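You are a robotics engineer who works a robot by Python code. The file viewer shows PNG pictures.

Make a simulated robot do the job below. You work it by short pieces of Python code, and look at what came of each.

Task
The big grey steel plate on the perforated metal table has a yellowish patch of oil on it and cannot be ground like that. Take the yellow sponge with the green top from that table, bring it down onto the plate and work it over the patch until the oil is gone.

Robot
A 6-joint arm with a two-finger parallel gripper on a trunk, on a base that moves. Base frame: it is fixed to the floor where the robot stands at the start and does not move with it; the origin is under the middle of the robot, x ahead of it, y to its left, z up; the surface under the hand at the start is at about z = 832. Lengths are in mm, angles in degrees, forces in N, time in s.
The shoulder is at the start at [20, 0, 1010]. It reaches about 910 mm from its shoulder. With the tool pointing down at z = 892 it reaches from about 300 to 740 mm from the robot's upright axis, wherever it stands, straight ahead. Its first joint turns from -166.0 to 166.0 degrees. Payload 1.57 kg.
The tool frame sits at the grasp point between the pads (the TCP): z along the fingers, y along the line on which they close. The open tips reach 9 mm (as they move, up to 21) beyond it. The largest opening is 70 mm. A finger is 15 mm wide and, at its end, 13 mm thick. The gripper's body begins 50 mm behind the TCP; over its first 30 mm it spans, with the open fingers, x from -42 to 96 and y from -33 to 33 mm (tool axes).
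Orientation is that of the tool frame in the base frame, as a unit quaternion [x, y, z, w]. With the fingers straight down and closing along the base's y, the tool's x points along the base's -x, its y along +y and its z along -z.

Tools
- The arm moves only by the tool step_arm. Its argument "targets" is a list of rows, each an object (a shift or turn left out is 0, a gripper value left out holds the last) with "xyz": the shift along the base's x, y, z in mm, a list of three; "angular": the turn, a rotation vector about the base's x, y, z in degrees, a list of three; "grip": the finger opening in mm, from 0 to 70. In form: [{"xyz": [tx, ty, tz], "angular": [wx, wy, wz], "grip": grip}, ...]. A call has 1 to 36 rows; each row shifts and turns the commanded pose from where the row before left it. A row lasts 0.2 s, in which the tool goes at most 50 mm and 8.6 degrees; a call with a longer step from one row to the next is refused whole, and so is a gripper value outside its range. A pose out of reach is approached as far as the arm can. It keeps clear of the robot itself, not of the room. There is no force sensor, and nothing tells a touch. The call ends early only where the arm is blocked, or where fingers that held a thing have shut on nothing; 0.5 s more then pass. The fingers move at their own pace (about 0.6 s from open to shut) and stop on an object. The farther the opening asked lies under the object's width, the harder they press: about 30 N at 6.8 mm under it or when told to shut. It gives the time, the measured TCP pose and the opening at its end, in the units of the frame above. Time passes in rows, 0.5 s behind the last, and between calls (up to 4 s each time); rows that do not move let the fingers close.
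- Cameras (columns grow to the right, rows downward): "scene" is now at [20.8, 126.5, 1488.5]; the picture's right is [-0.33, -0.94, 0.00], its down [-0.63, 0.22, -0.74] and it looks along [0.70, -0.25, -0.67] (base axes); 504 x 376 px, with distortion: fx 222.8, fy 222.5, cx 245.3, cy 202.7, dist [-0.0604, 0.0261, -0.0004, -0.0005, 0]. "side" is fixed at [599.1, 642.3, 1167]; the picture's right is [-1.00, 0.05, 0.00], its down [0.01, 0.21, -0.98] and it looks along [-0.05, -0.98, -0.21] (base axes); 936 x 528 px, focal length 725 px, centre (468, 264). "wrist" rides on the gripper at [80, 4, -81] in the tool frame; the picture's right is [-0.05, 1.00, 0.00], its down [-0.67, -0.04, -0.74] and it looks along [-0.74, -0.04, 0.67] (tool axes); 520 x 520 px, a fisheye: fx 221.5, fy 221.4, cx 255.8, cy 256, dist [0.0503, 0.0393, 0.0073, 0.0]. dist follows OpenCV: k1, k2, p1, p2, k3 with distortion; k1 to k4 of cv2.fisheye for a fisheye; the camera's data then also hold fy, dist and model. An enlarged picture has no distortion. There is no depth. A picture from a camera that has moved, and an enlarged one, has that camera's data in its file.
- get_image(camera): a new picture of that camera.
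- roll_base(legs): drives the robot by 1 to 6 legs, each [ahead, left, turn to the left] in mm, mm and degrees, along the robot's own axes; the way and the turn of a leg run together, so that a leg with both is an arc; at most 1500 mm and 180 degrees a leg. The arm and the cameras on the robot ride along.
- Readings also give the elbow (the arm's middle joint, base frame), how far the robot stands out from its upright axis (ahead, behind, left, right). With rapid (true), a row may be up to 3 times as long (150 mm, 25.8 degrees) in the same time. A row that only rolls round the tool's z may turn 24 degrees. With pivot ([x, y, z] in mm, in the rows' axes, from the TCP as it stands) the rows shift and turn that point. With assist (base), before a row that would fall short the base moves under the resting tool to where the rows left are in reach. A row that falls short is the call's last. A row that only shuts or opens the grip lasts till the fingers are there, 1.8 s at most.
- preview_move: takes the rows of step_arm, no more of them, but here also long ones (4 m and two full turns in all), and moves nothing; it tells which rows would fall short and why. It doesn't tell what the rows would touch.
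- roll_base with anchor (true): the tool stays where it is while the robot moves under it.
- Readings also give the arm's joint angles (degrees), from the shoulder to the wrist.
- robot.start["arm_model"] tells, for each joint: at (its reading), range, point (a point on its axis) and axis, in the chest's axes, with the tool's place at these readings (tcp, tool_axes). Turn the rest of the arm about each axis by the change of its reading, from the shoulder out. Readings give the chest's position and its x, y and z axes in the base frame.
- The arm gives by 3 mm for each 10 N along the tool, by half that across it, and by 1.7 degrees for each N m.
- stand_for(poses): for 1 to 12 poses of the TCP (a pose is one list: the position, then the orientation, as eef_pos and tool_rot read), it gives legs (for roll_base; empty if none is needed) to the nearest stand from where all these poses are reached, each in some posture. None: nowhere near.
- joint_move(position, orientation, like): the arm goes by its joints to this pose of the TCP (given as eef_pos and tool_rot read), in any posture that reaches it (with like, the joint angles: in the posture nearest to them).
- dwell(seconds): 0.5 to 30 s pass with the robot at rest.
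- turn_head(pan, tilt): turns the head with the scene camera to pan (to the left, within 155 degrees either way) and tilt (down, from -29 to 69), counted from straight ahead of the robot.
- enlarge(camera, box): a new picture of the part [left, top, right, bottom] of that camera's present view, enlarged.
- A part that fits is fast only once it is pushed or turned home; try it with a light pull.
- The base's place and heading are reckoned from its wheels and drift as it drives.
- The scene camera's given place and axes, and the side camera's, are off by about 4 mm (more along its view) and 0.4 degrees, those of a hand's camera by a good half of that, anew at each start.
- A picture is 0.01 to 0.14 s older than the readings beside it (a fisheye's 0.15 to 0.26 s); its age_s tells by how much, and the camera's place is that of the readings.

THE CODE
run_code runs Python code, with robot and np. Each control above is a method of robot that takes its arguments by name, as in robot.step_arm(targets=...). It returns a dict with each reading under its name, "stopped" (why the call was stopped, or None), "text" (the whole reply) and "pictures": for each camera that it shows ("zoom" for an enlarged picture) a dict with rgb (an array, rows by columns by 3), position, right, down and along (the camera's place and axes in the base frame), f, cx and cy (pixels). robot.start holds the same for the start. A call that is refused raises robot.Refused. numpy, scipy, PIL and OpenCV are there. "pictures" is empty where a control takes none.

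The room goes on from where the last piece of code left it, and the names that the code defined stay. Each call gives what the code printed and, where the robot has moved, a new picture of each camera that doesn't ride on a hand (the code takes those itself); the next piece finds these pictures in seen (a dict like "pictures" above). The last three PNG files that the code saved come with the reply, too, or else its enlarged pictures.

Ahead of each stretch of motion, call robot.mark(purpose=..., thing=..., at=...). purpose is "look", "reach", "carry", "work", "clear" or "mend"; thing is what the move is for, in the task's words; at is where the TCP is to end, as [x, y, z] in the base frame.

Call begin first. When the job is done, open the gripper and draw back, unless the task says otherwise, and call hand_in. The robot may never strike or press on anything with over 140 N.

Request:
begin()

```text
The code runs in /workdir/runs/start0.
time_s: 0.0
eef_pos: [395.7, -73.3, 1145.0]
tool_rot: [0.0, 1.0, 0.0, 0.001]
gripper_width: 69.6
joint angles: [11.1, -2.3, 0.0, 104.1, 0.0, 78.0, -11.1]
elbow: [41.1, -4.7, 1372.9]
robot x, y, heading: [-2.1, 1.5, 0.0]
stands out: [441.0, 325.0, 290.0, 285.0]
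chest position: [0.6, 1.1, 1008.1]
chest axes: [[1.0, 0.0, -0.0008], [0.0, 1.0, -0.0005], [0.0008, 0.0005, 1.0]]
head pan, tilt: [-19.4, 42.2]
at 0 s; pictures: scene, side
```

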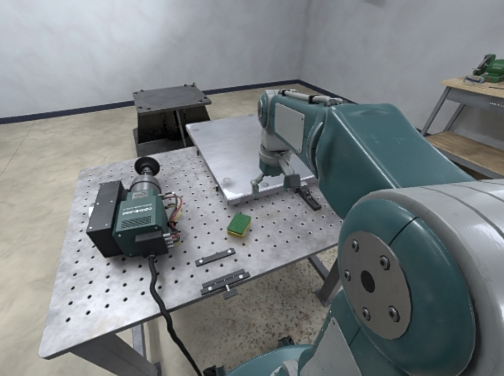

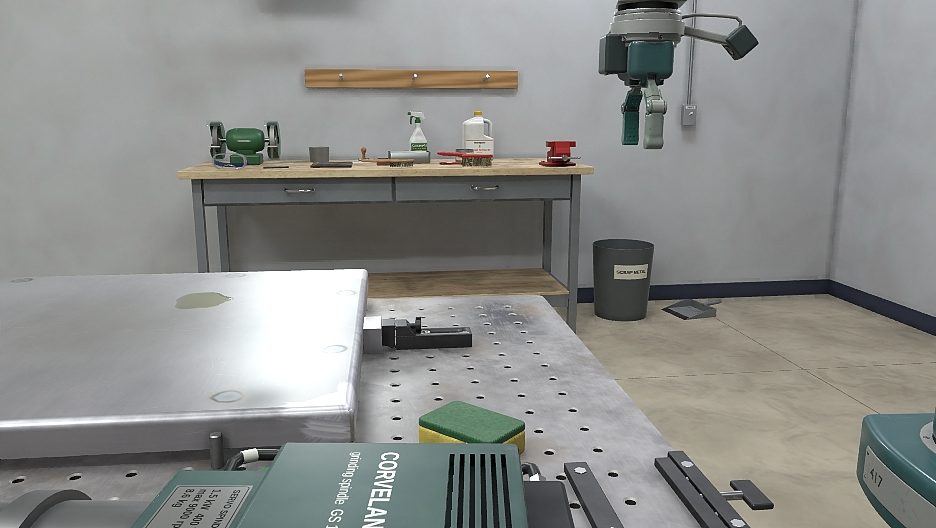

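```python
from PIL import Image
print(robot.start.keys())
print(robot.start['arm_model'])
for k,p in robot.start['pictures'].items():
    print(k,{a:b for a,b in p.items() if a!='rgb'})
z1=robot.enlarge(camera='scene',box=[200,190,280,250])
z2=robot.enlarge(camera='side',box=[390,370,550,470])
z3=robot.enlarge(camera='side',box=[130,255,290,345])
for z in (z1,z2,z3):
    print(z['text']); print({a:b for a,b in z['pictures']['zoom'].items() if a!='rgb'}, z['pictures']['zoom']['rgb'].shape)
```

```text
dict_keys(['stopped', 'text', 'time_s', 'eef_pos', 'tool_rot', 'gripper_width', 'joint angles', 'elbow', 'robot x, y, heading', 'stands out', 'chest position', 'chest axes', 'head pan, tilt', 'pictures', 'arm_model'])
{'at': [11.11, -2.31, 0.0, 104.14, 0.03, 78.03, -11.14], 'range': [[-164.0, 164.0], [-84.0, 118.0], [0.0, 0.0], [2.0, 147.0], [-164.0, 164.0], [-115.0, 115.0], [-172.0, 172.0]], 'point': [[19.3, -0.4, -166.4], [19.2, -0.5, 1.1], [14.8, 0.3, 109.7], [41.9, -5.2, 364.5], [159.5, -28.3, 378.4], [393.2, -74.2, 328.6], [393.4, -74.1, 258.6]], 'axis': [[0.0008, 0.0005, -1.0], [0.1927, 0.9813, 0.0006], [0.0, 0.0, 0.0], [0.1927, 0.9813, 0.0006], [0.9606, -0.1885, -0.2043], [0.1928, 0.9812, 0.0011], [0.0032, 0.0005, -1.0]], 'slides': [False, False, False, False, False, False, False], 'tcp': [393.8, -74.1, 137.5], 'tool_axes': [[-1.0, -0.0003, -0.0032], [-0.0003, 1.0, 0.0005], [0.0032, 0.0005, -1.0]]}
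scene {'position': array([  20.8,  126.5, 1488.5]), 'right': array([-3.320e-01, -9.433e-01,  7.000e-04]), 'down': array([-0.6345,  0.2227, -0.7401]), 'along': array([ 0.698 , -0.2462, -0.6725]), 'f': 222.8, 'cx': 245.3, 'cy': 202.7, 'fy': 222.5, 'dist': array([-0.0604,  0.0261, -0.0004, -0.0005,  0.    ]), 'model': 'radial', 'age_s': 0.041}
wrist {'position': array([ 314.1,  -70.7, 1226.5]), 'right': array([ 5.280e-02,  9.986e-01, -7.000e-04]), 'down': array([ 0.664 , -0.0347,  0.7469]), 'along': array([ 0.7459, -0.0399, -0.6648]), 'f': 221.5, 'cx': 255.8, 'cy': 256.0, 'fy': 221.4, 'dist': array([0.0503, 0.0393, 0.0073, 0.    ]), 'model': 'fisheye', 'age_s': 0.222}
side {'position': array([ 599.1,  642.3, 1167. ]), 'right': array([-0.9989,  0.0461,  0.    ]), 'down': array([ 0.0098,  0.2114, -0.9773]), 'along': array([-0.0451, -0.9763, -0.2117]), 'f': 725.3, 'cx': 468.0, 'cy': 264.0, 'age_s': 0.112}
6.24 times; it has an f, cx and cy of its own
{'position': array([  20.8,  126.5, 1488.5]), 'right': array([-3.320e-01, -9.433e-01,  7.000e-04]), 'down': array([-0.6345,  0.2227, -0.7401]), 'along': array([ 0.698 , -0.2462, -0.6725]), 'f': 1389.9, 'cx': 285.2, 'cy': 79.4, 'age_s': 0.041} (376, 504, 3)
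5.28 times; it has an f, cx and cy of its own
{'position': array([ 599.1,  642.3, 1167. ]), 'right': array([-0.9989,  0.0461,  0.    ]), 'down': array([ 0.0098,  0.2114, -0.9773]), 'along': array([-0.0451, -0.9763, -0.2117]), 'f': 3829.8, 'cx': 457.4, 'cy': -559.7, 'age_s': 0.112} (528, 936, 3)
5.85 times; it has an f, cx and cy of its own
{'position': array([ 599.1,  642.3, 1167. ]), 'right': array([-0.9989,  0.0461,  0.    ]), 'down': array([ 0.0098,  0.2114, -0.9773]), 'along': array([-0.0451, -0.9763, -0.2117]), 'f': 4243.2, 'cx': 1977.3, 'cy': 53.4, 'age_s': 0.112} (528, 936, 3)
at 0 s; pictures: 002_zoom.png, 003_zoom.png, 004_zoom.png
```

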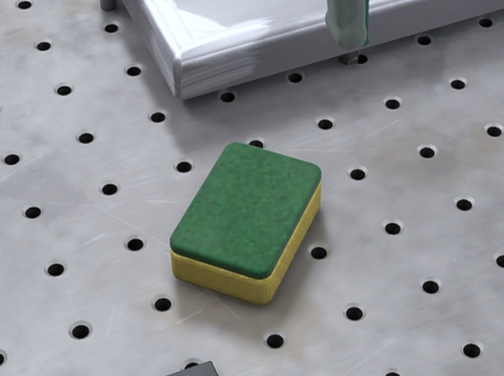

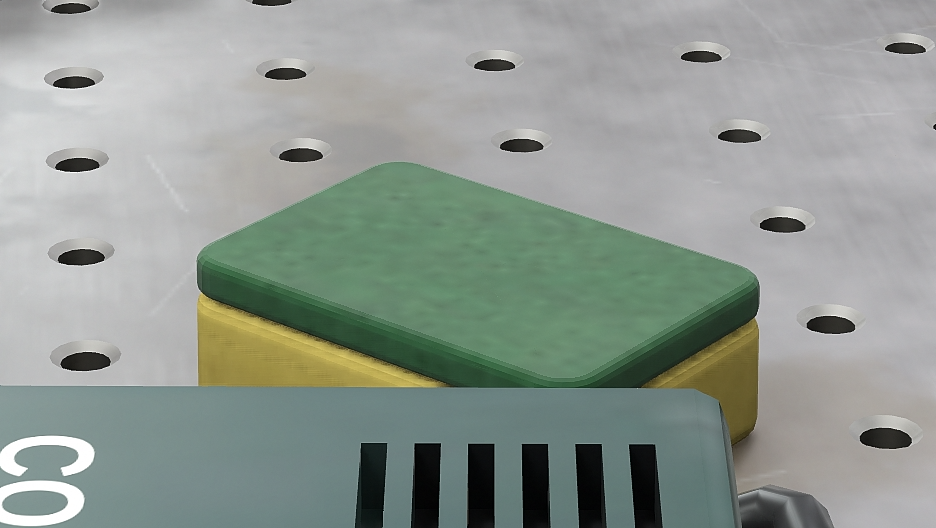

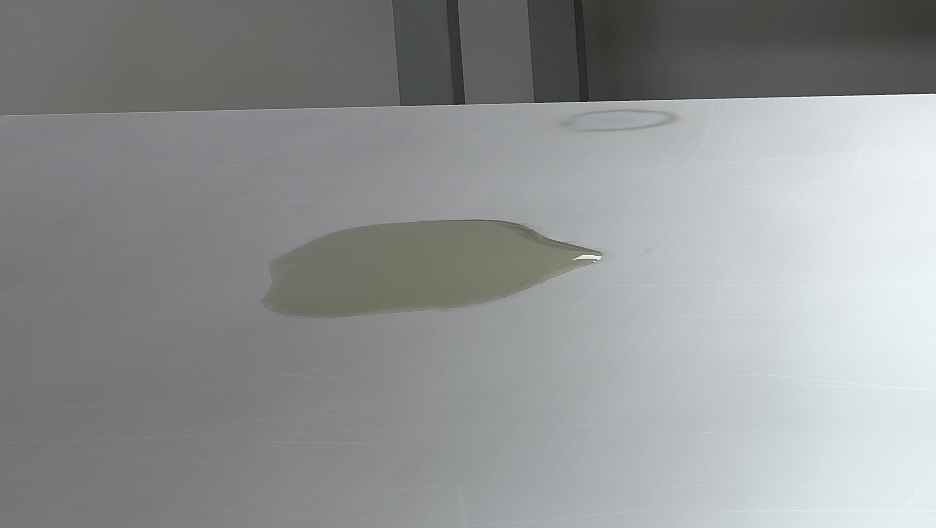

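```python
import cv2
def ray(p,u,v):
    fx=p['f'];fy=p.get('fy',fx)
    K=np.array([[fx,0,p['cx']],[0,fy,p['cy']],[0,0,1.]])
    pt=np.array([[[u,v]]],float)
    m=p.get('model')
    if m=='fisheye': x,y=cv2.fisheye.undistortPoints(pt,K,np.array(p['dist'],float))[0,0]
    elif m=='radial': x,y=cv2.undistortPoints(pt,K,np.array(p['dist'],float))[0,0]
    else: x,y=(u-p['cx'])/fx,(v-p['cy'])/fy
    d=x*p['right']+y*p['down']+p['along']
    return np.array(p['position'],float),d/np.linalg.norm(d)
def hit(p,u,v,z):
    o,d=ray(p,u,v); return o+d*(z-o[2])/d[2]
def tri(*rs):
    A=np.zeros((3,3));b=np.zeros(3)
    for o,d in rs:
        M=np.eye(3)-np.outer(d,d);A+=M;b+=M@o
    x=np.linalg.solve(A,b)
    return x,[float(np.linalg.norm(np.cross(x-o,d))) for o,d in rs]
def proj(p,X):
    X=np.atleast_2d(np.array(X,float))-p['position']
    c=np.stack([X@p['right'],X@p['down'],X@p['along']],1)
    fx=p['f'];fy=p.get('fy',fx)
    K=np.array([[fx,0,p['cx']],[0,fy,p['cy']],[0,0,1.]])
    m=p.get('model')
    if m=='fisheye': return cv2.fisheye.projectPoints(c[None],np.zeros(3),np.zeros(3),K,np.array(p['dist'],float))[0][0]
    return cv2.projectPoints(c,np.zeros(3),np.zeros(3),K,np.array(p['dist'],float) if m else np.zeros(5))[0][:,0]
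np.set_printoptions(precision=1,suppress=True)
Z=lambda cam,box: robot.enlarge(camera=cam,box=box)['pictures']['zoom']
s1,s2,s3=[z['pictures']['zoom'] for z in (z1,z2,z3)]
w0=robot.get_image(camera='wrist')['pictures']['wrist']
Image.fromarray(w0['rgb']).resize((1040,1040),Image.LANCZOS).save('w0.png')
s4=Z('scene',[170,95,350,230]);Image.fromarray(s4['rgb']).resize((1008,752),Image.LANCZOS).save('s4.png')
s5=Z('side',[180,260,540,460]);Image.fromarray(s5['rgb']).save('s5.png')
```

```text
at 0 s; pictures: w0.png, s4.png, s5.png
```

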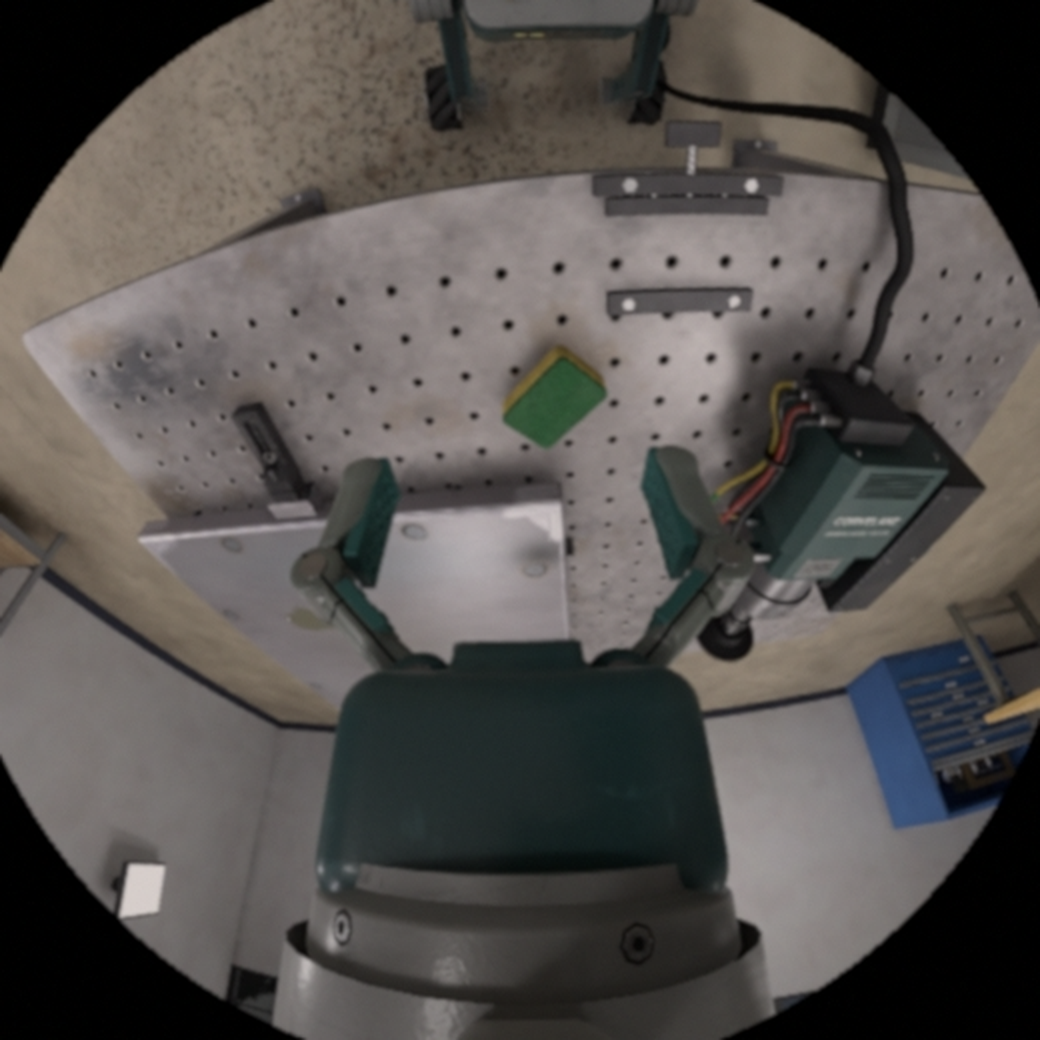

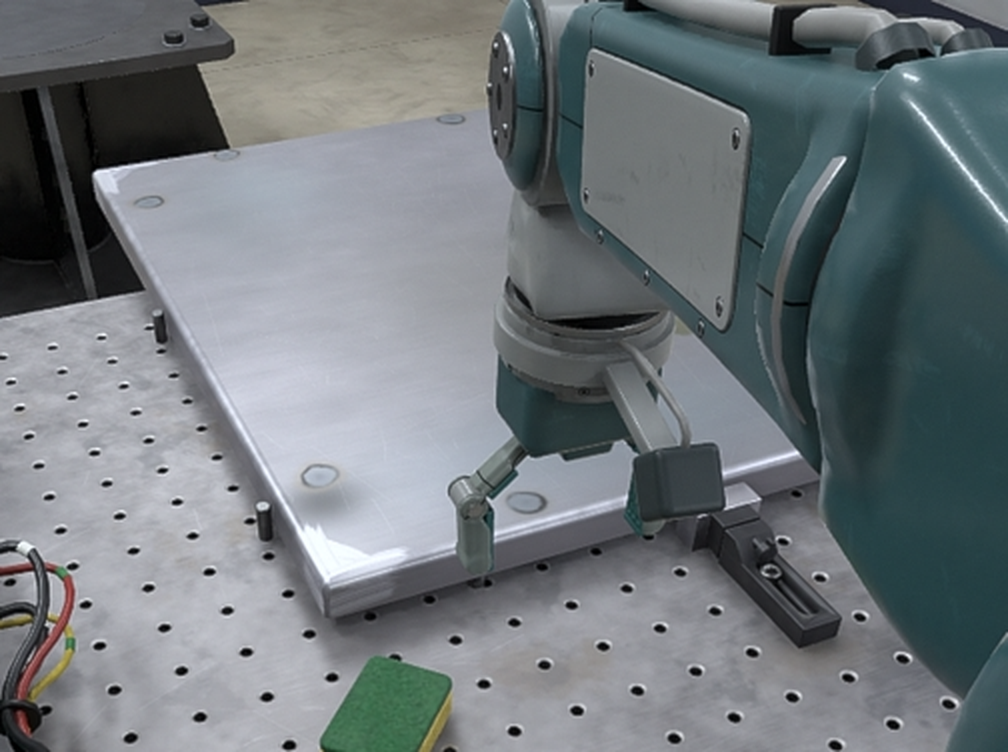

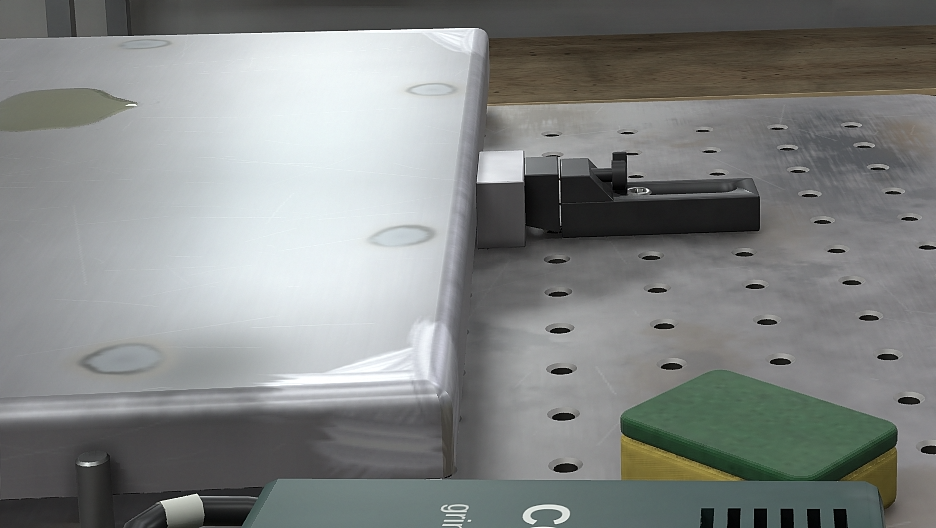

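```python
for n,a,b,c in [('A',(320,476),(122,358),(535,568)),('B',(526,502),(402,236),(414,531)),('corner top',(328,585),(441,388),(560,502))]:
    ra,rb,rc=ray(s4,a[0]/2,a[1]/2),ray(s5,*b),ray(w0,c[0]/2,c[1]/2)
    print(n,tri(ra,rb),tri(ra,rb,rc),tri(rb,rc))
print('C',tri(ray(s5,431,90),ray(w0,232/2,544/2)))
print('D',tri(ray(s5,145,44),ray(w0,231/2,614/2)))
print('corner bottom',tri(ray(s4,331/2,617/2),ray(s5,450,478)))
S=[]
for a,b,c in [((231,139),(190,258),(548,449)),((325,167),(398,156),(501,417)),((268,277),(768,274),(563,355)),((166,245),(560,390),(608,392))]:
    r=tri(ray(s1,*a),ray(s2,*b));print(r,tri(ray(s1,*a),ray(s2,*b),ray(w0,c[0]/2,c[1]/2)));S.append(r[0])
S=np.array(S);print(S.mean(0),[np.linalg.norm(S[i]-S[i-1]) for i in range(4)])
for i in range(4):
    d=S[i]-S[i-1];print(np.degrees(np.arctan2(d[1],d[0])))
for z in (870,880):
    print(z,[hit(s3,u,v,z)[:2] for u,v in [(263,300),(270,262),(340,230),(430,221),(510,222),(603,256),(500,298),(400,312),(310,317)]])
```

```text
A (array([816.4, -65.8, 882.1]), [5.39522184240711, 5.395221842407111]) (array([816.4, -65.6, 882.4]), [5.203516306595732, 5.591033108436273, 0.4286580357022709]) (array([814.8, -65. , 880.4]), [2.990503835142142, 2.990503835142448])
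B (array([ 727.1, -213.4,  881.2]), [6.172783027227617, 6.172783027227884]) (array([ 727.7, -213.9,  881.7]), [5.322706253391461, 7.02941991245329, 1.7295640509292212]) (array([ 726.2, -213.7,  879.5]), [4.37073444864092, 4.370734448640523])
corner top (array([687.7, -34.8, 879.2]), [4.187447209197444, 4.187447209197323]) (array([688. , -34.9, 879.5]), [3.8306921256833752, 4.545203817374426, 0.7226396308644095]) (array([686.9, -34.3, 878. ]), [2.6269050594376573, 2.6269050594378975])
C (array([ 746. , -497.5,  878.3]), [4.959471275035677, 4.959471275035863])
D (array([ 955.8, -632. ,  879.4]), [5.6794842263737495, 5.679484226373791])
corner bottom (array([686.9, -34.9, 844. ]), [6.384209909826692, 6.384209909826397])
(array([622.5, -48.7, 860.9]), [5.721101316001731, 5.721101316001968]) (array([622.7, -48.4, 861.4]), [5.3498706071309154, 6.113506003642997, 0.9196265787546452])
(array([580.6, -97. , 860.4]), [5.207056822564015, 5.2070568225641125]) (array([580.3, -96.3, 860.5]), [5.5371965439376165, 4.899299840526346, 0.7380380098146122])
(array([511.2, -35.5, 859.6]), [3.8016405091880756, 3.801640509188205]) (array([511.3, -34.8, 860. ]), [3.7510192865489302, 3.916028396954949, 0.6936378848615187])
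(array([554.1,  13.5, 860.3]), [3.357626329400862, 3.357626329400961]) (array([554.3,  12.2, 859.5]), [3.5331925362987984, 3.4350522807843586, 1.1722220817052875])
[567.1 -41.9 860.3] [np.float64(92.47296350131403), np.float64(63.86322854069835), np.float64(92.74457966858621), np.float64(65.19247298387596)]
-42.33855484326634
-130.97364846703414
138.48508723686876
48.76952133643102
870 [array([ 996.3, -444.7]), array([1007.6, -483.4]), array([1000.1, -517.2]), array([ 978.3, -526.2]), array([ 955.6, -524. ]), array([ 919.7, -485.6]), array([ 935.1, -443.8]), array([ 956.9, -431.3]), array([ 978.5, -427.5])]
880 [array([ 982.9, -408.1]), array([ 993.9, -445.5]), array([ 986.6, -478.2]), array([ 965.5, -486.8]), array([ 943.6, -484.8]), array([ 908.9, -447.6]), array([ 923.8, -407.2]), array([ 944.9, -395.1]), array([ 965.7, -391.5])]
at 0 s; pictures: none, as the robot has not moved
```

```python
sc=robot.start['pictures']['scene'];sd=robot.start['pictures']['side']
for u,v in [(43,358),(150,318),(250,280),(337,243),(80,170)]: print('scene edge',hit(sc,u,v,832))
for u,v in [(24,335),(200,250),(440,184),(800,176),(140,500)]: print('w edge',hit(w0,u/2,v/2,832))
for u,v in [(541,295),(680,450),(370,298)]: print('side edge',hit(sd,u,v,832))
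print('plate', hit(sd,366,270,879),hit(w0,70,270,879),hit(s4,47,86,879))
for u,v in [(445,128),(645,122),(430,70),(660,70)]: print('wheel',hit(w0,u/2,v/2,70))
for u,v in [(475,35),(640,30)]: print('base',hit(w0,u/2,v/2,250))
for P in ([[955,-445,900,0,1,0,0]],[[1020,-445,900,0,1,0,0],[890,-445,900,0,1,0,0],[1000,-390,900,0,1,0,0],[1000,-500,900,0,1,0,0]],[[1020,-445,900,0,1,0,0],[567,-42,850,0,1,0,0]]):
    print(robot.stand_for(poses=P)['text'])
a=Z('scene',[150,230,370,376]);Image.fromarray(a['rgb']).resize((1008,752),Image.LANCZOS).save('a.png')
b=Z('wrist',[100,0,420,140]);Image.fromarray(b['rgb']).resize((1040,1040),Image.LANCZOS).save('b.png')
```

```text
scene edge [320.4 561.2 832. ]
scene edge [333.  301.8 832. ]
scene edge [351.2  -6.2 832. ]
scene edge [ 381.  -359.7  832. ]
scene edge [1244.1  639.2  832. ]
w edge [ 407.4 -661.3  832. ]
w edge [ 377.4 -363.1  832. ]
w edge [ 360.7 -130.6  832. ]
w edge [347.  168.9 832. ]
w edge [ 697.6 -680.5  832. ]
side edge [ 407.2 -630.   832. ]
side edge [356.7 -16.1 832. ]
side edge [ 716.6 -623.   832. ]
plate [ 724.2 -643.2  879. ] [ 740.1 -683.9  879. ] [1520.3   20.5  879. ]
wheel [ 326.6 -219.7   70. ]
wheel [325.7 224.6  70. ]
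wheel [ 202.7 -237.8   70. ]
wheel [215.5 249.9  70. ]
base [ 170.  -126.9  250. ]
base [166.4 159.3 250. ]
legs: [[750.0, -975.0, 0.0]]
legs: [[900.0, -975.0, 0.0]]
legs: None
at 0 s; pictures: scene, side, a.png, b.png
```

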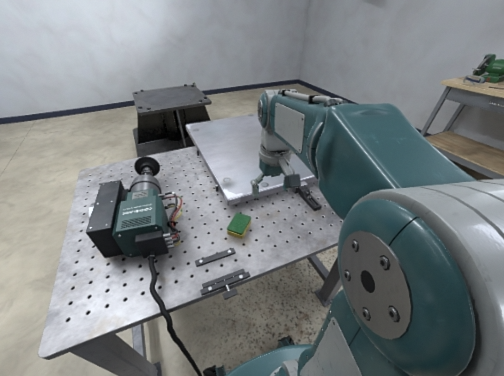

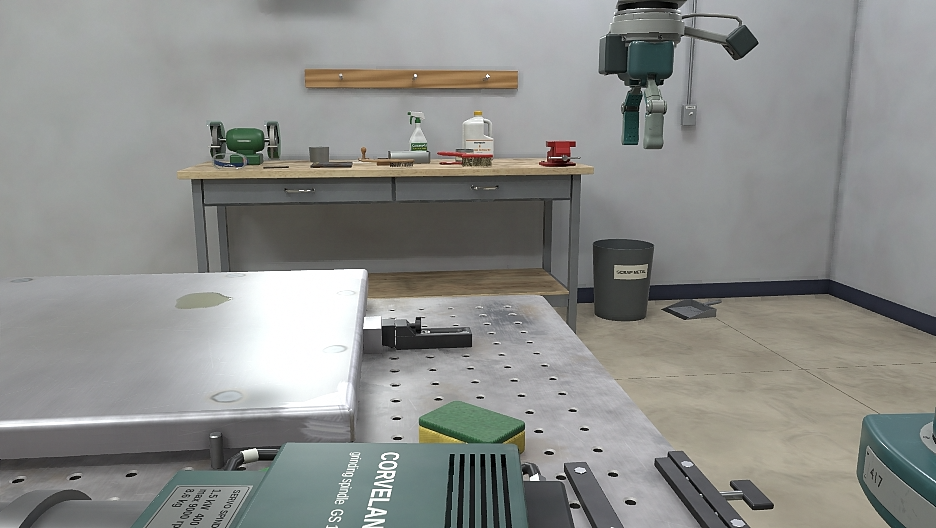

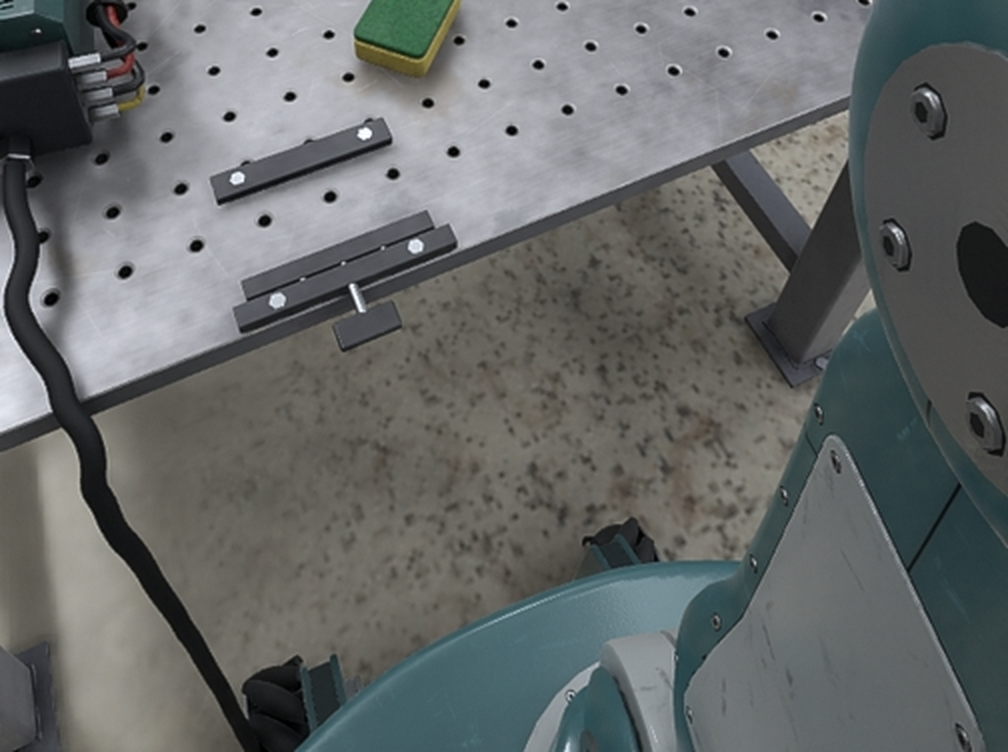

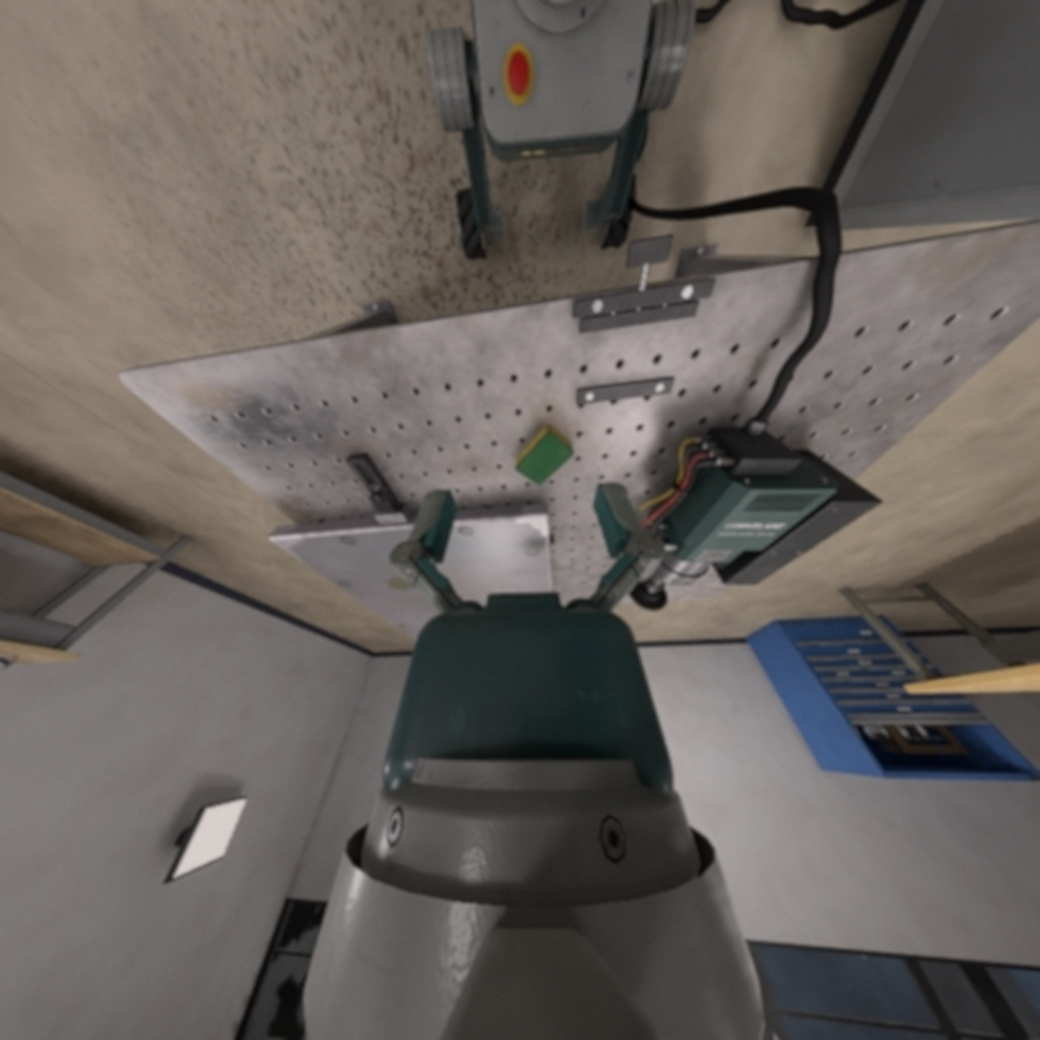

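```python
def ortho(p,c,z,half=80,s=4,ang=0):
    n=int(2*half*s);g=(np.arange(n)-n/2)/s
    U,V=np.meshgrid(g,g);a=np.radians(ang)
    e1=np.array([np.cos(a),np.sin(a)]);e2=np.array([-np.sin(a),np.cos(a)])
    XY=np.array(c[:2])+U[...,None]*e1-V[...,None]*e2   # right = e1, up = e2
    X=np.concatenate([XY,np.full((n,n,1),z)],2).reshape(-1,3)
    uv=proj(p,X).reshape(n,n,2).astype(np.float32)
    return cv2.remap(p['rgb'],uv[...,0],uv[...,1],cv2.INTER_CUBIC)
def grid(im,s=4,step=10):
    im=im.copy();n=im.shape[0];o=im.copy()
    for k in range(-30,31):
        q=int(n/2+k*step*s)
        if 0<=q<n:
            col=(255,0,0) if k==0 else (255,255,255)
            cv2.line(o,(q,0),(q,n),col,1);cv2.line(o,(0,q),(n,q),col,1)
    return cv2.addWeighted(im,.65,o,.35,0)
r=robot.get_image(camera='wrist');print(r['text']);w0b=r['pictures']['wrist'];print({a:b for a,b in w0b.items() if a!='rgb'})
wz=Z('wrist',[235,158,320,243])
ims=[grid(ortho(p,(567,-42),860,half=70,ang=-41.5)) for p in (s1,s2,wz)]
Image.fromarray(np.hstack(ims)).save('o.png')
```

```text
taken
{'position': array([ 314.1,  -70.7, 1226.5]), 'right': array([ 0.1,  1. , -0. ]), 'down': array([ 0.7, -0. ,  0.7]), 'along': array([ 0.7, -0. , -0.7]), 'f': 221.5, 'cx': 255.8, 'cy': 256.0, 'fy': 221.4, 'dist': array([0.1, 0. , 0. , 0. ]), 'model': 'fisheye', 'age_s': 0.222}
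at 0 s; pictures: o.png
```

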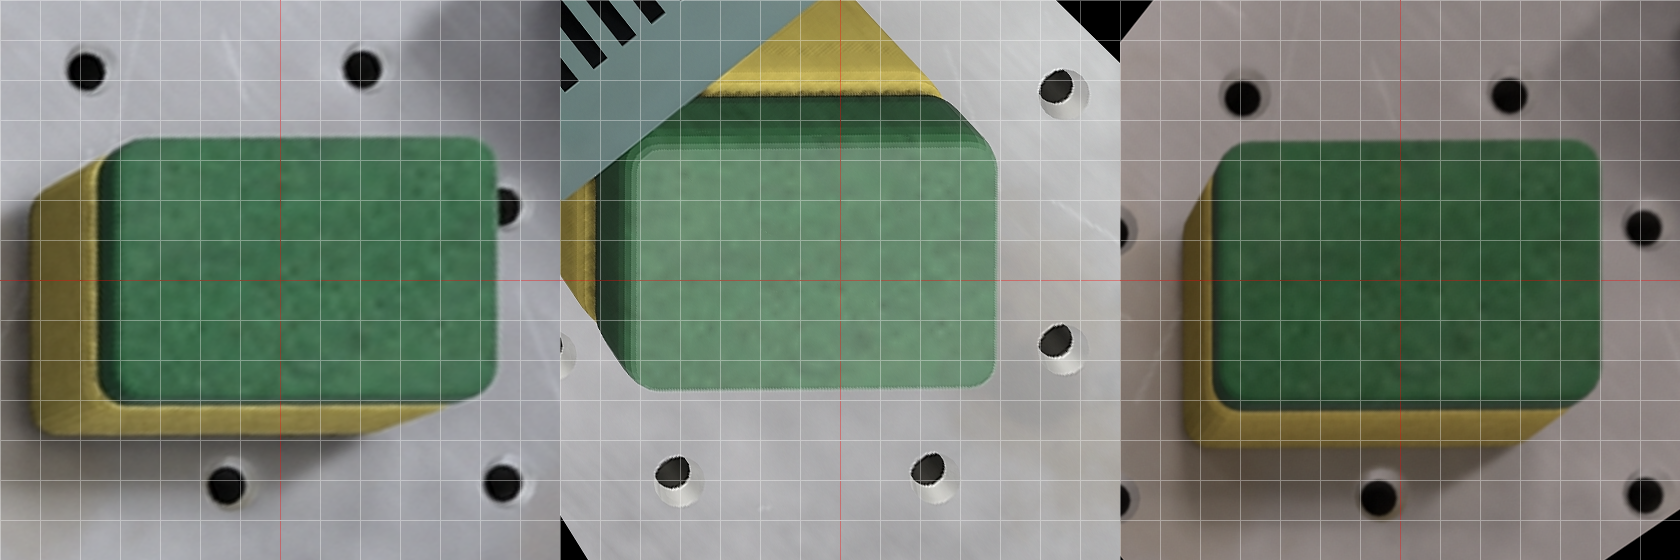

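```python
from scipy import ndimage as ndi
from scipy.spatial.transform import Rotation as Rot
from scipy.optimize import least_squares
def holes(p,z=833,thr=0.5):
    g=cv2.cvtColor(p['rgb'],cv2.COLOR_RGB2GRAY)
    bg=cv2.medianBlur(g,61).astype(float)
    m=(g<thr*bg)&(bg>70)
    L,n=ndi.label(m);out=[]
    for i,sl in enumerate(ndi.find_objects(L)):
        ys,xs=np.nonzero(L[sl]==i+1);ys=ys+sl[0].start;xs=xs+sl[1].start
        if len(ys)<12 or xs.min()<3 or ys.min()<3 or xs.max()>g.shape[1]-4 or ys.max()>g.shape[0]-4: continue
        u,v=xs.mean(),ys.mean()
        P=hit(p,u,v,z);a=np.linalg.norm(np.cross(hit(p,u+1,v,z)-P,hit(p,u,v+1,z)-P))*len(ys)
        fill=len(ys)/((np.ptp(xs)+1)*(np.ptp(ys)+1))
        if 35<a<110 and fill>0.55: out.append((u,v,P[0],P[1],a))
    return np.array(out)
V={}
V['scene']=[Z('scene',b) for b in ([150,170,240,237],[180,210,270,277],[250,190,340,257],[60,255,160,330],[150,140,220,192])]
V['side']=[Z('side',b) for b in ([360,290,600,380],[370,360,640,470],[0,440,200,510])]
V['wrist0']=[Z('wrist',b) for b in ([200,115,320,235],[100,130,220,250],[290,110,400,220],[275,215,345,325])]
H={k:[holes(p) for p in v] for k,v in V.items()}
im=np.full((1300,1000,3),255,np.uint8)
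for k,col in zip(H,[(255,0,0),(0,150,0),(0,0,255)]):
    print(k,[len(h) for h in H[k]])
    for h in H[k]:
        for q in h: cv2.circle(im,(int(q[2]-300),int(650-q[3])),3,col,-1)
Image.fromarray(im).save('h.png')
```

```text
scene [40, 28, 37, 20, 36]
side [31, 33, 3]
wrist0 [22, 31, 18, 32]
at 0 s; pictures: h.png
```

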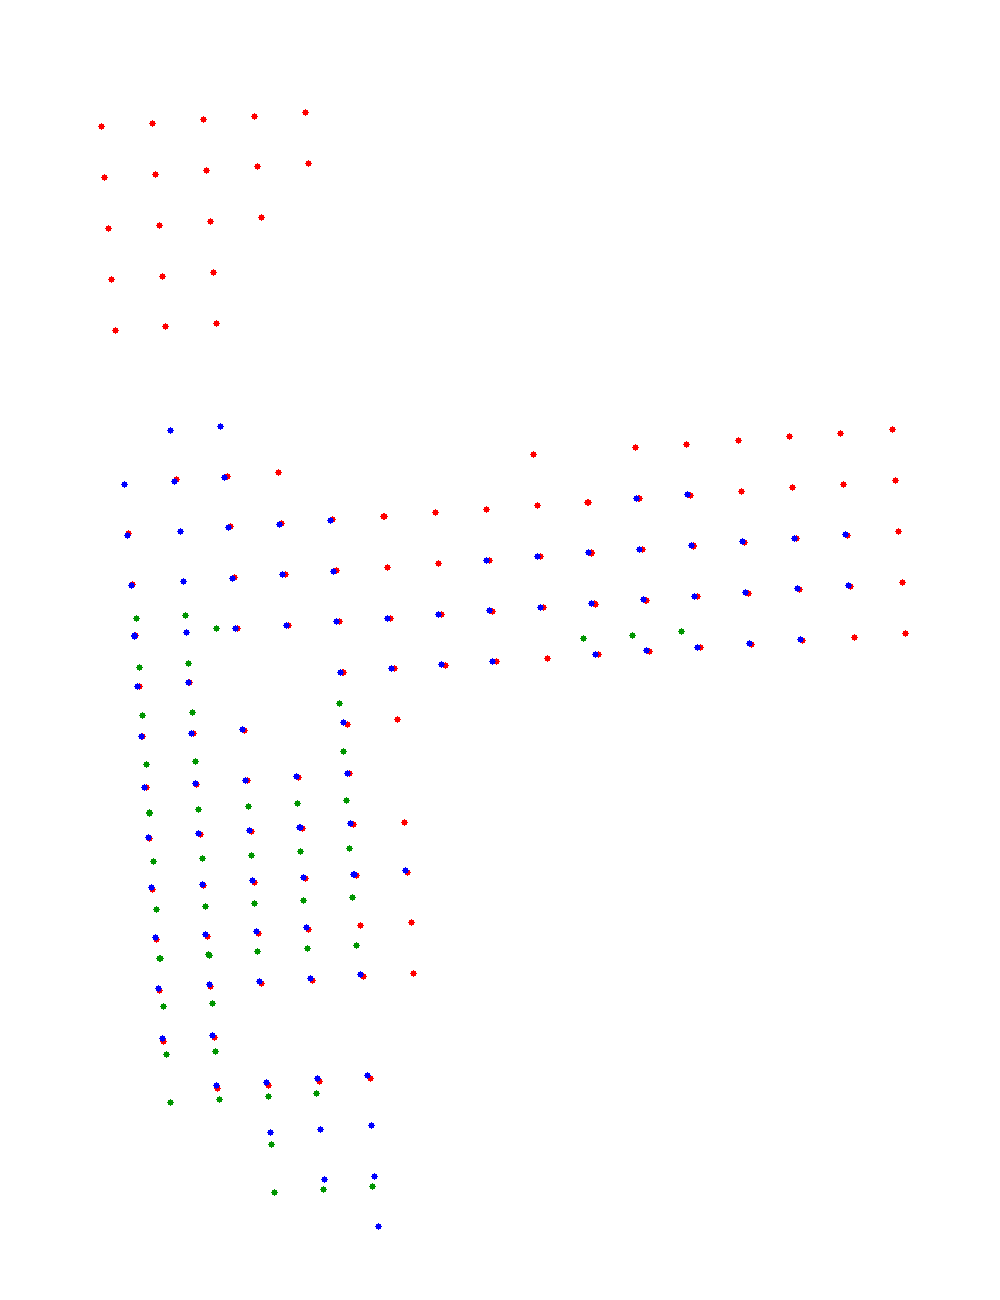

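```python
def corr(p,c):
    # c: shift and turn in the camera's own axes
    q=dict(p);R=np.stack([p['right'],p['down'],p['along']],1)
    R2=R@Rot.from_rotvec(np.radians(c[3:])).as_matrix()
    q['position']=p['position']+R@c[:3];q['right'],q['down'],q['along']=R2.T
    return q
def gridpt(g,ij):
    a=np.radians(g[3]);ij=np.atleast_2d(ij)
    return np.stack([g[0]+g[4]*(ij[:,0]*np.cos(a)-ij[:,1]*np.sin(a)),g[1]+g[4]*(ij[:,0]*np.sin(a)+ij[:,1]*np.cos(a)),np.full(len(ij),g[2])],1)
def idx(g,P):
    a=np.radians(g[3]);d=np.atleast_2d(P)[:,:2]-g[:2]
    return np.stack([d@[np.cos(a),np.sin(a)],d@[-np.sin(a),np.cos(a)]],1)/g[4]
g0=np.array([435,14,831,4.0,50.8]);obs=[]
for ci,k in enumerate(V):
    for p,h in zip(V[k],H[k]):
        P=np.array([hit(p,q[0],q[1],823 if k=='side' else 833) for q in h]);f=idx(g0,P);ij=np.round(f);ok=np.abs(f-ij).max(1)<0.2
        obs.append((ci,p,h[ok,:2],ij[ok]))
sig=np.array([[3,3,5,.3,.3,.3],[3,3,5,.3,.3,.3],[1.7,1.7,3,.17,.17,.17]])
def res(x,obs):
    g=x[:5];C=x[5:23].reshape(3,6);r=[]
    for ci,p,uv,ij in obs:
        r.append(((proj(corr(p,C[ci]),gridpt(g,ij))-uv)/p['f']/[.0006,.0008,.001][ci]).ravel())
    r.append((C/sig).ravel());r.append([(g[2]-830.5)/5])
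    return np.concatenate(r)
sol=least_squares(res,np.r_[g0,np.zeros(18)],args=(obs,),loss='soft_l1',f_scale=2)
np.set_printoptions(precision=2,suppress=True)
G=sol.x[:5];C=sol.x[5:].reshape(3,6);print(G,C,np.std(sol.fun),sep='\n')
cs=lambda p:corr(p,C[0]);cd=lambda p:corr(p,C[1]);cw=lambda p:corr(p,C[2])
for n,a,b,c in [('A',(320,476),(122,358),(535,568)),('B',(526,502),(402,236),(414,531))]:
    ra,rb,rc=ray(cs(s4),a[0]/2-.25,a[1]/2-.25),ray(cd(s5),*b),ray(cw(w0),c[0]/2-.25,c[1]/2-.25)
    print(n,tri(ra,rb),tri(ra,rb,rc))
for a,b in [((231,139),(190,258)),((325,167),(398,156)),((268,277),(768,274)),((166,245),(560,390))]:
    print(tri(ray(cs(s1),*a),ray(cd(s2),*b)))
ims=[grid(ortho(p,(572,-43),862,half=70,ang=-41.2)) for p in (cs(s1),cd(s2),cw(wz))]
Image.fromarray(np.hstack(ims)).save('o.png')
```

```text
[433.12  13.22 829.68   3.96  50.82]
[[-0.09  2.6   2.51 -0.12  0.13 -0.14]
 [-0.59 -2.36 -1.91  0.31 -0.11 -0.06]
 [-0.18  0.15 -0.01  0.31 -0.13 -0.11]]
0.4889180855682419
A (array([815.93, -67.19, 883.06]), [0.1056618068720781, 0.10566180687231347]) (array([815.46, -67.45, 881.79]), [1.2117295228510998, 1.3650048948692524, 2.5305660253416216])
B (array([ 726.34, -214.26,  883.33]), [0.5528073832054725, 0.5528073832054832]) (array([ 726.26, -215.33,  882.45]), [1.461931082926216, 0.08655772377490135, 1.43515021887565])
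(array([621.24, -50.93, 862.28]), [0.6874830772606677, 0.6874830772605384])
(array([579.24, -98.85, 862.3 ]), [0.17004485251239354, 0.17004485251218504])
(array([509.47, -37.68, 861.6 ]), [0.7601241448537932, 0.760124144853706])
(array([552.53,  11.02, 861.74]), [1.2005283514627902, 1.2005283514627916])
at 0 s; pictures: o.png
```

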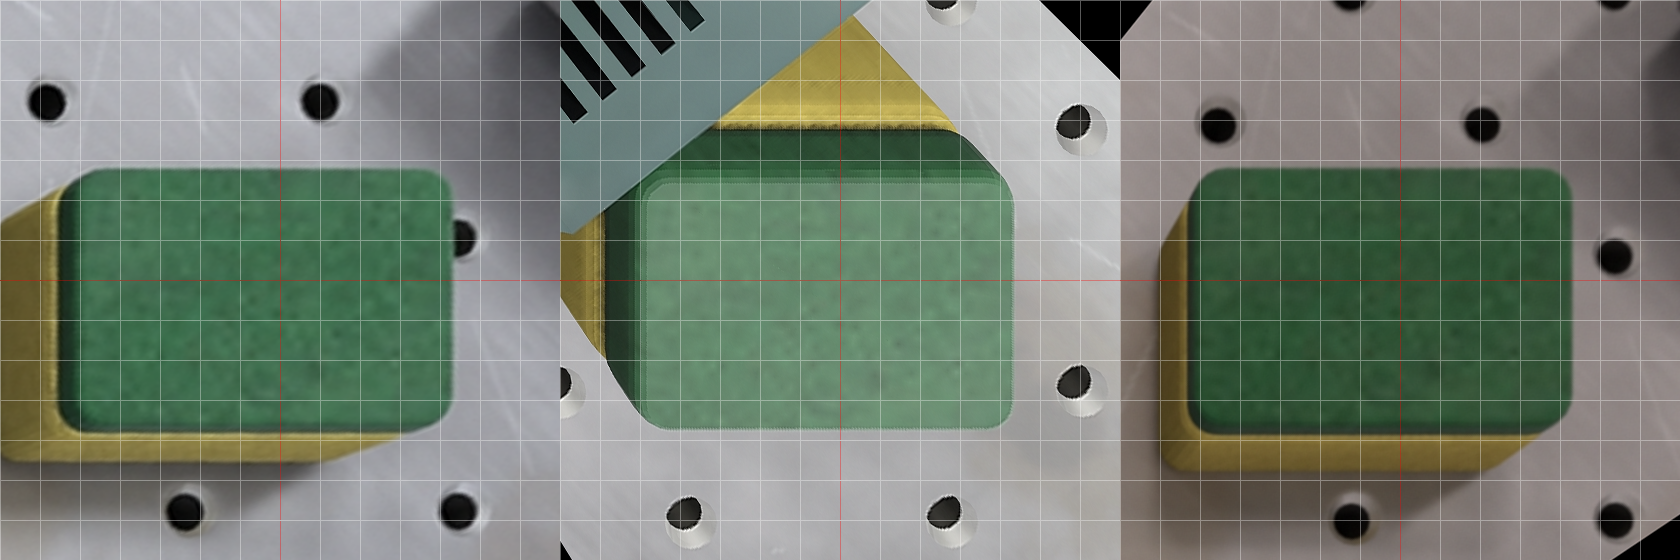

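```python
R0=Rot.from_quat([0,1,0,0])
def Rdown(yaw): return Rot.from_euler('z',yaw,degrees=True)*R0
def show(r):
    for k in ('stopped','time_s','eef_pos','tool_rot','gripper_width','joint angles','robot x, y, heading','stands out'): print(k,r.get(k))
    print('tilt,yaw',(Rot.from_quat(r['tool_rot'])*R0.inv()).as_euler('xyz',degrees=True))
def bez(ctrl,rv=(0,0,0),n=None,grip=None,vmax=42,rot_end=1.0):
    ctrl=np.array(ctrl,float);rv=np.array(rv,float)
    from math import comb
    t=np.linspace(0,1,400)[:,None];m=len(ctrl)-1
    B=sum(comb(m,i)*t**i*(1-t)**(m-i)*ctrl[i] for i in range(m+1))
    s=np.r_[0,np.cumsum(np.linalg.norm(np.diff(B,axis=0),axis=1))]
    if n is None: n=int(max(2,np.ceil(1.5*s[-1]/vmax),np.ceil(1.5*np.linalg.norm(rv)/rot_end/8)))
    u=np.linspace(0,1,n+1);e=3*u**2-2*u**3
    ur=np.clip(u/rot_end,0,1);er=3*ur**2-2*ur**3
    P=np.stack([np.interp(e*s[-1],s,B[:,k]) for k in range(3)],1)
    rows=[{'xyz':(P[i+1]-P[i]).tolist(),'angular':(rv*(er[i+1]-er[i])).tolist()} for i in range(n)]
    if grip is not None: rows[0]['grip']=grip
    return rows
p0=np.array(robot.start['eef_pos']);p1=np.array([566,-44,884.])
rv=(Rdown(-41.2)*Rot.from_quat(robot.start['tool_rot']).inv()).as_rotvec(degrees=True)
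rows=bez([p0,[566,-44,1060],[566,-44,980],p1],rv,grip=70,rot_end=.85)
print(len(rows),robot.preview_move(targets=rows)['text'])
robot.mark(purpose='reach',thing='yellow sponge with the green top',at=[566,-44,853])
r=robot.step_arm(targets=rows);show(r);cmd=p1.copy()
w1=robot.get_image(camera='wrist')['pictures']['wrist']
w1z=Z('wrist',[150,130,370,350])
Image.fromarray(w1z['rgb']).resize((1040,1040),Image.LANCZOS).save('w1.png')
d1=Z('side',[380,330,570,450]);Image.fromarray(d1['rgb']).save('d1.png')
c1=Z('scene',[200,185,280,245]);Image.fromarray(c1['rgb']).resize((1008,752),Image.LANCZOS).save('c1.png')
```

```text
13 every row is in reach
stopped None
time_s 3.8
eef_pos [565.0, -44.6, 884.5]
tool_rot [0.353, 0.936, 0.0, 0.002]
gripper_width 69.6
joint angles [4.8, 36.5, 0.0, 93.4, -0.1, 49.8, 36.7]
robot x, y, heading [-2.1, 1.5, 0.0]
stands out [613.0, 324.0, 290.0, 285.0]
tilt,yaw [  0.08  -0.21 -41.33]
at 4 s; pictures: scene, side, w1.png, d1.png, c1.png
```

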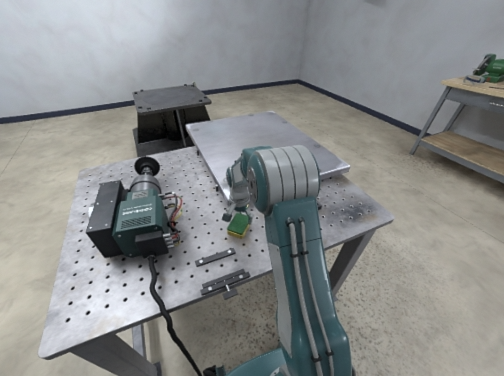

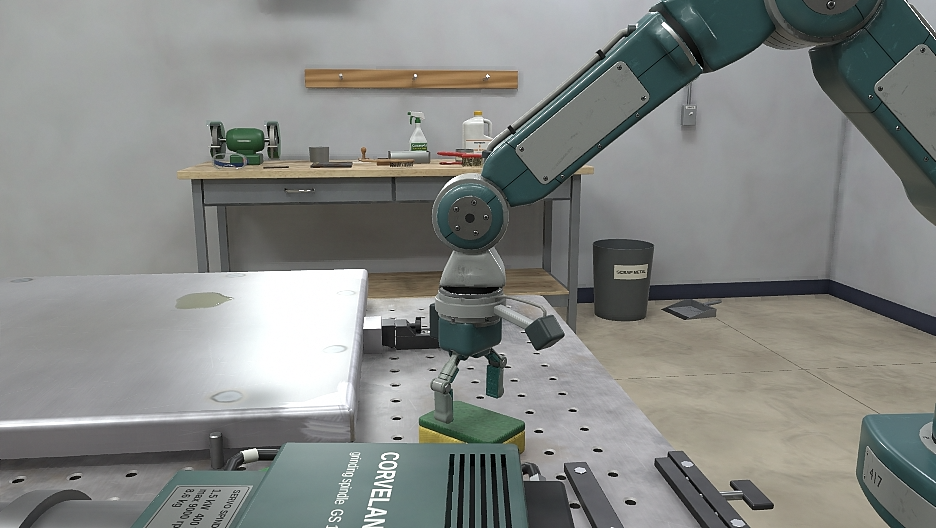

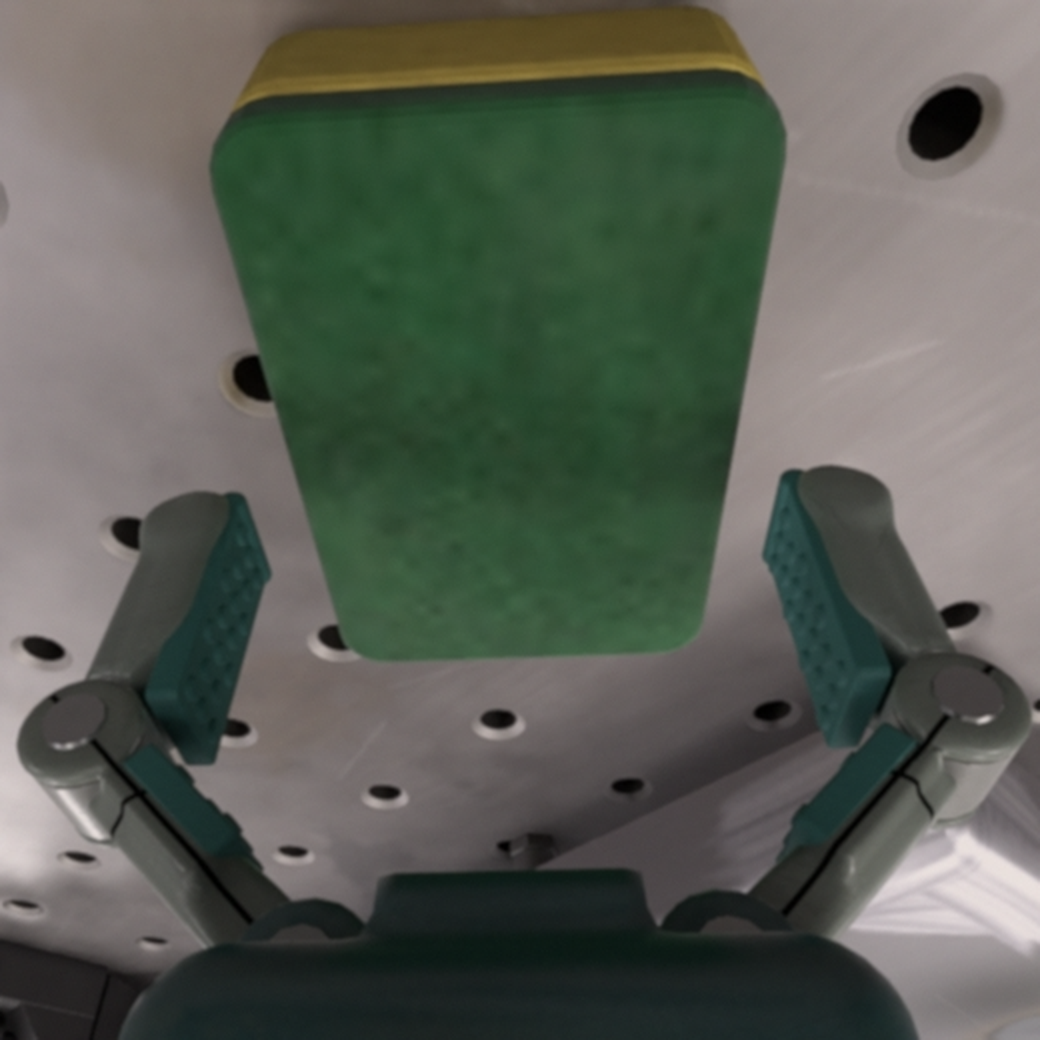

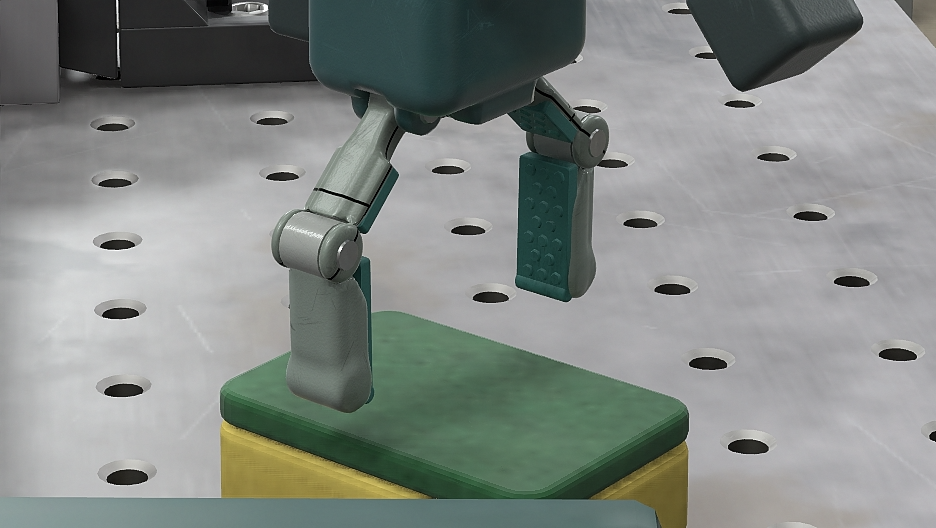

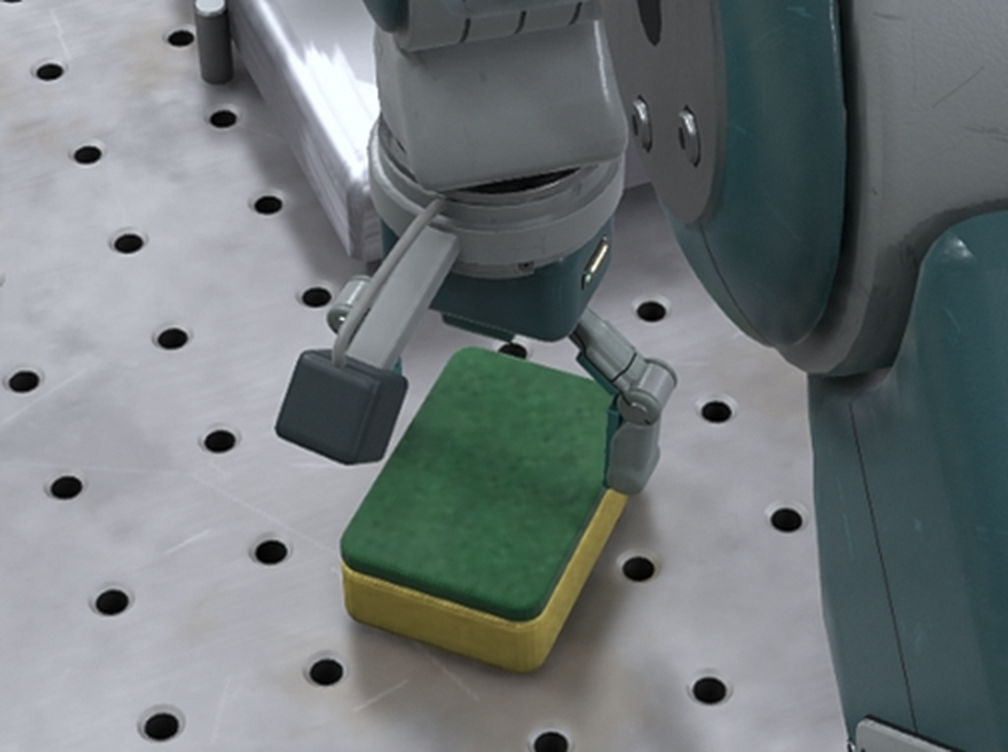

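```python
tcp=np.array(r['eef_pos']);Rt=Rot.from_quat(r['tool_rot'])
T=lambda X: Rt.inv().apply(np.array(X)-tcp)
p=cw(w1z)
for n,(u,v) in dict(Lnear=(243,495),Lfar=(271,574),Rnear=(783,473),Rfar=(763,556)).items():
    print(n,T(hit(p,u/2-.25,v/2-.25,tcp[2]-8.5)))
for n,(u,v) in dict(L1=(214,190),L2=(340,630),R1=(784,150),R2=(705,620),far=(520,656),near=(500,108)).items():
    print(n,T(hit(p,u/2-.25,v/2-.25,861)))
print('tip from side+wrist',[T(tri(ray(cd(d1),*a),ray(p,b[0]/2,b[1]/2))[0]) for a,b in [((568,301),(243,495)),((516,287),(271,574))]])
for u,v in [(946,122),(498,719),(385,793),(628,786),(772,711),(44,648)]:
    X=hit(p,u/2-.25,v/2-.25,G[2]);f=idx(G,X);print(f,(f-np.round(f))*G[4])
Image.fromarray(grid(ortho(p,tcp,861,half=70,s=6,ang=-41.33),s=6,step=5)).save('o.png')
```

```text
Lnear [  4.63 -36.44   8.43]
Lfar [-10.31 -36.38   8.49]
Rnear [ 4.64 33.71  8.53]
Rfar [-10.34  33.66   8.59]
L1 [ 37.67 -33.88  23.31]
L2 [-40.43 -33.84  23.6 ]
R1 [38.62 30.77 23.4 ]
R2 [-41.11  31.52  23.7 ]
far [-49.59  -1.7   23.68]
near [44.6  -0.57 23.33]
tip from side+wrist [array([  4.52, -36.75,   9.17]), array([-11.01, -36.82,   9.67])]
[[ 2.98 -0.06]] [[-1.07 -2.8 ]]
[[ 3.97 -3.05]] [[-1.42 -2.56]]
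[[ 3.98 -4.05]] [[-1.04 -2.63]]
[[ 4.98 -3.05]] [[-1.03 -2.72]]
[[ 4.98 -2.06]] [[-1.14 -2.93]]
[[ 1.98 -4.04]] [[-0.93 -2.17]]
at 4 s; pictures: o.png
```

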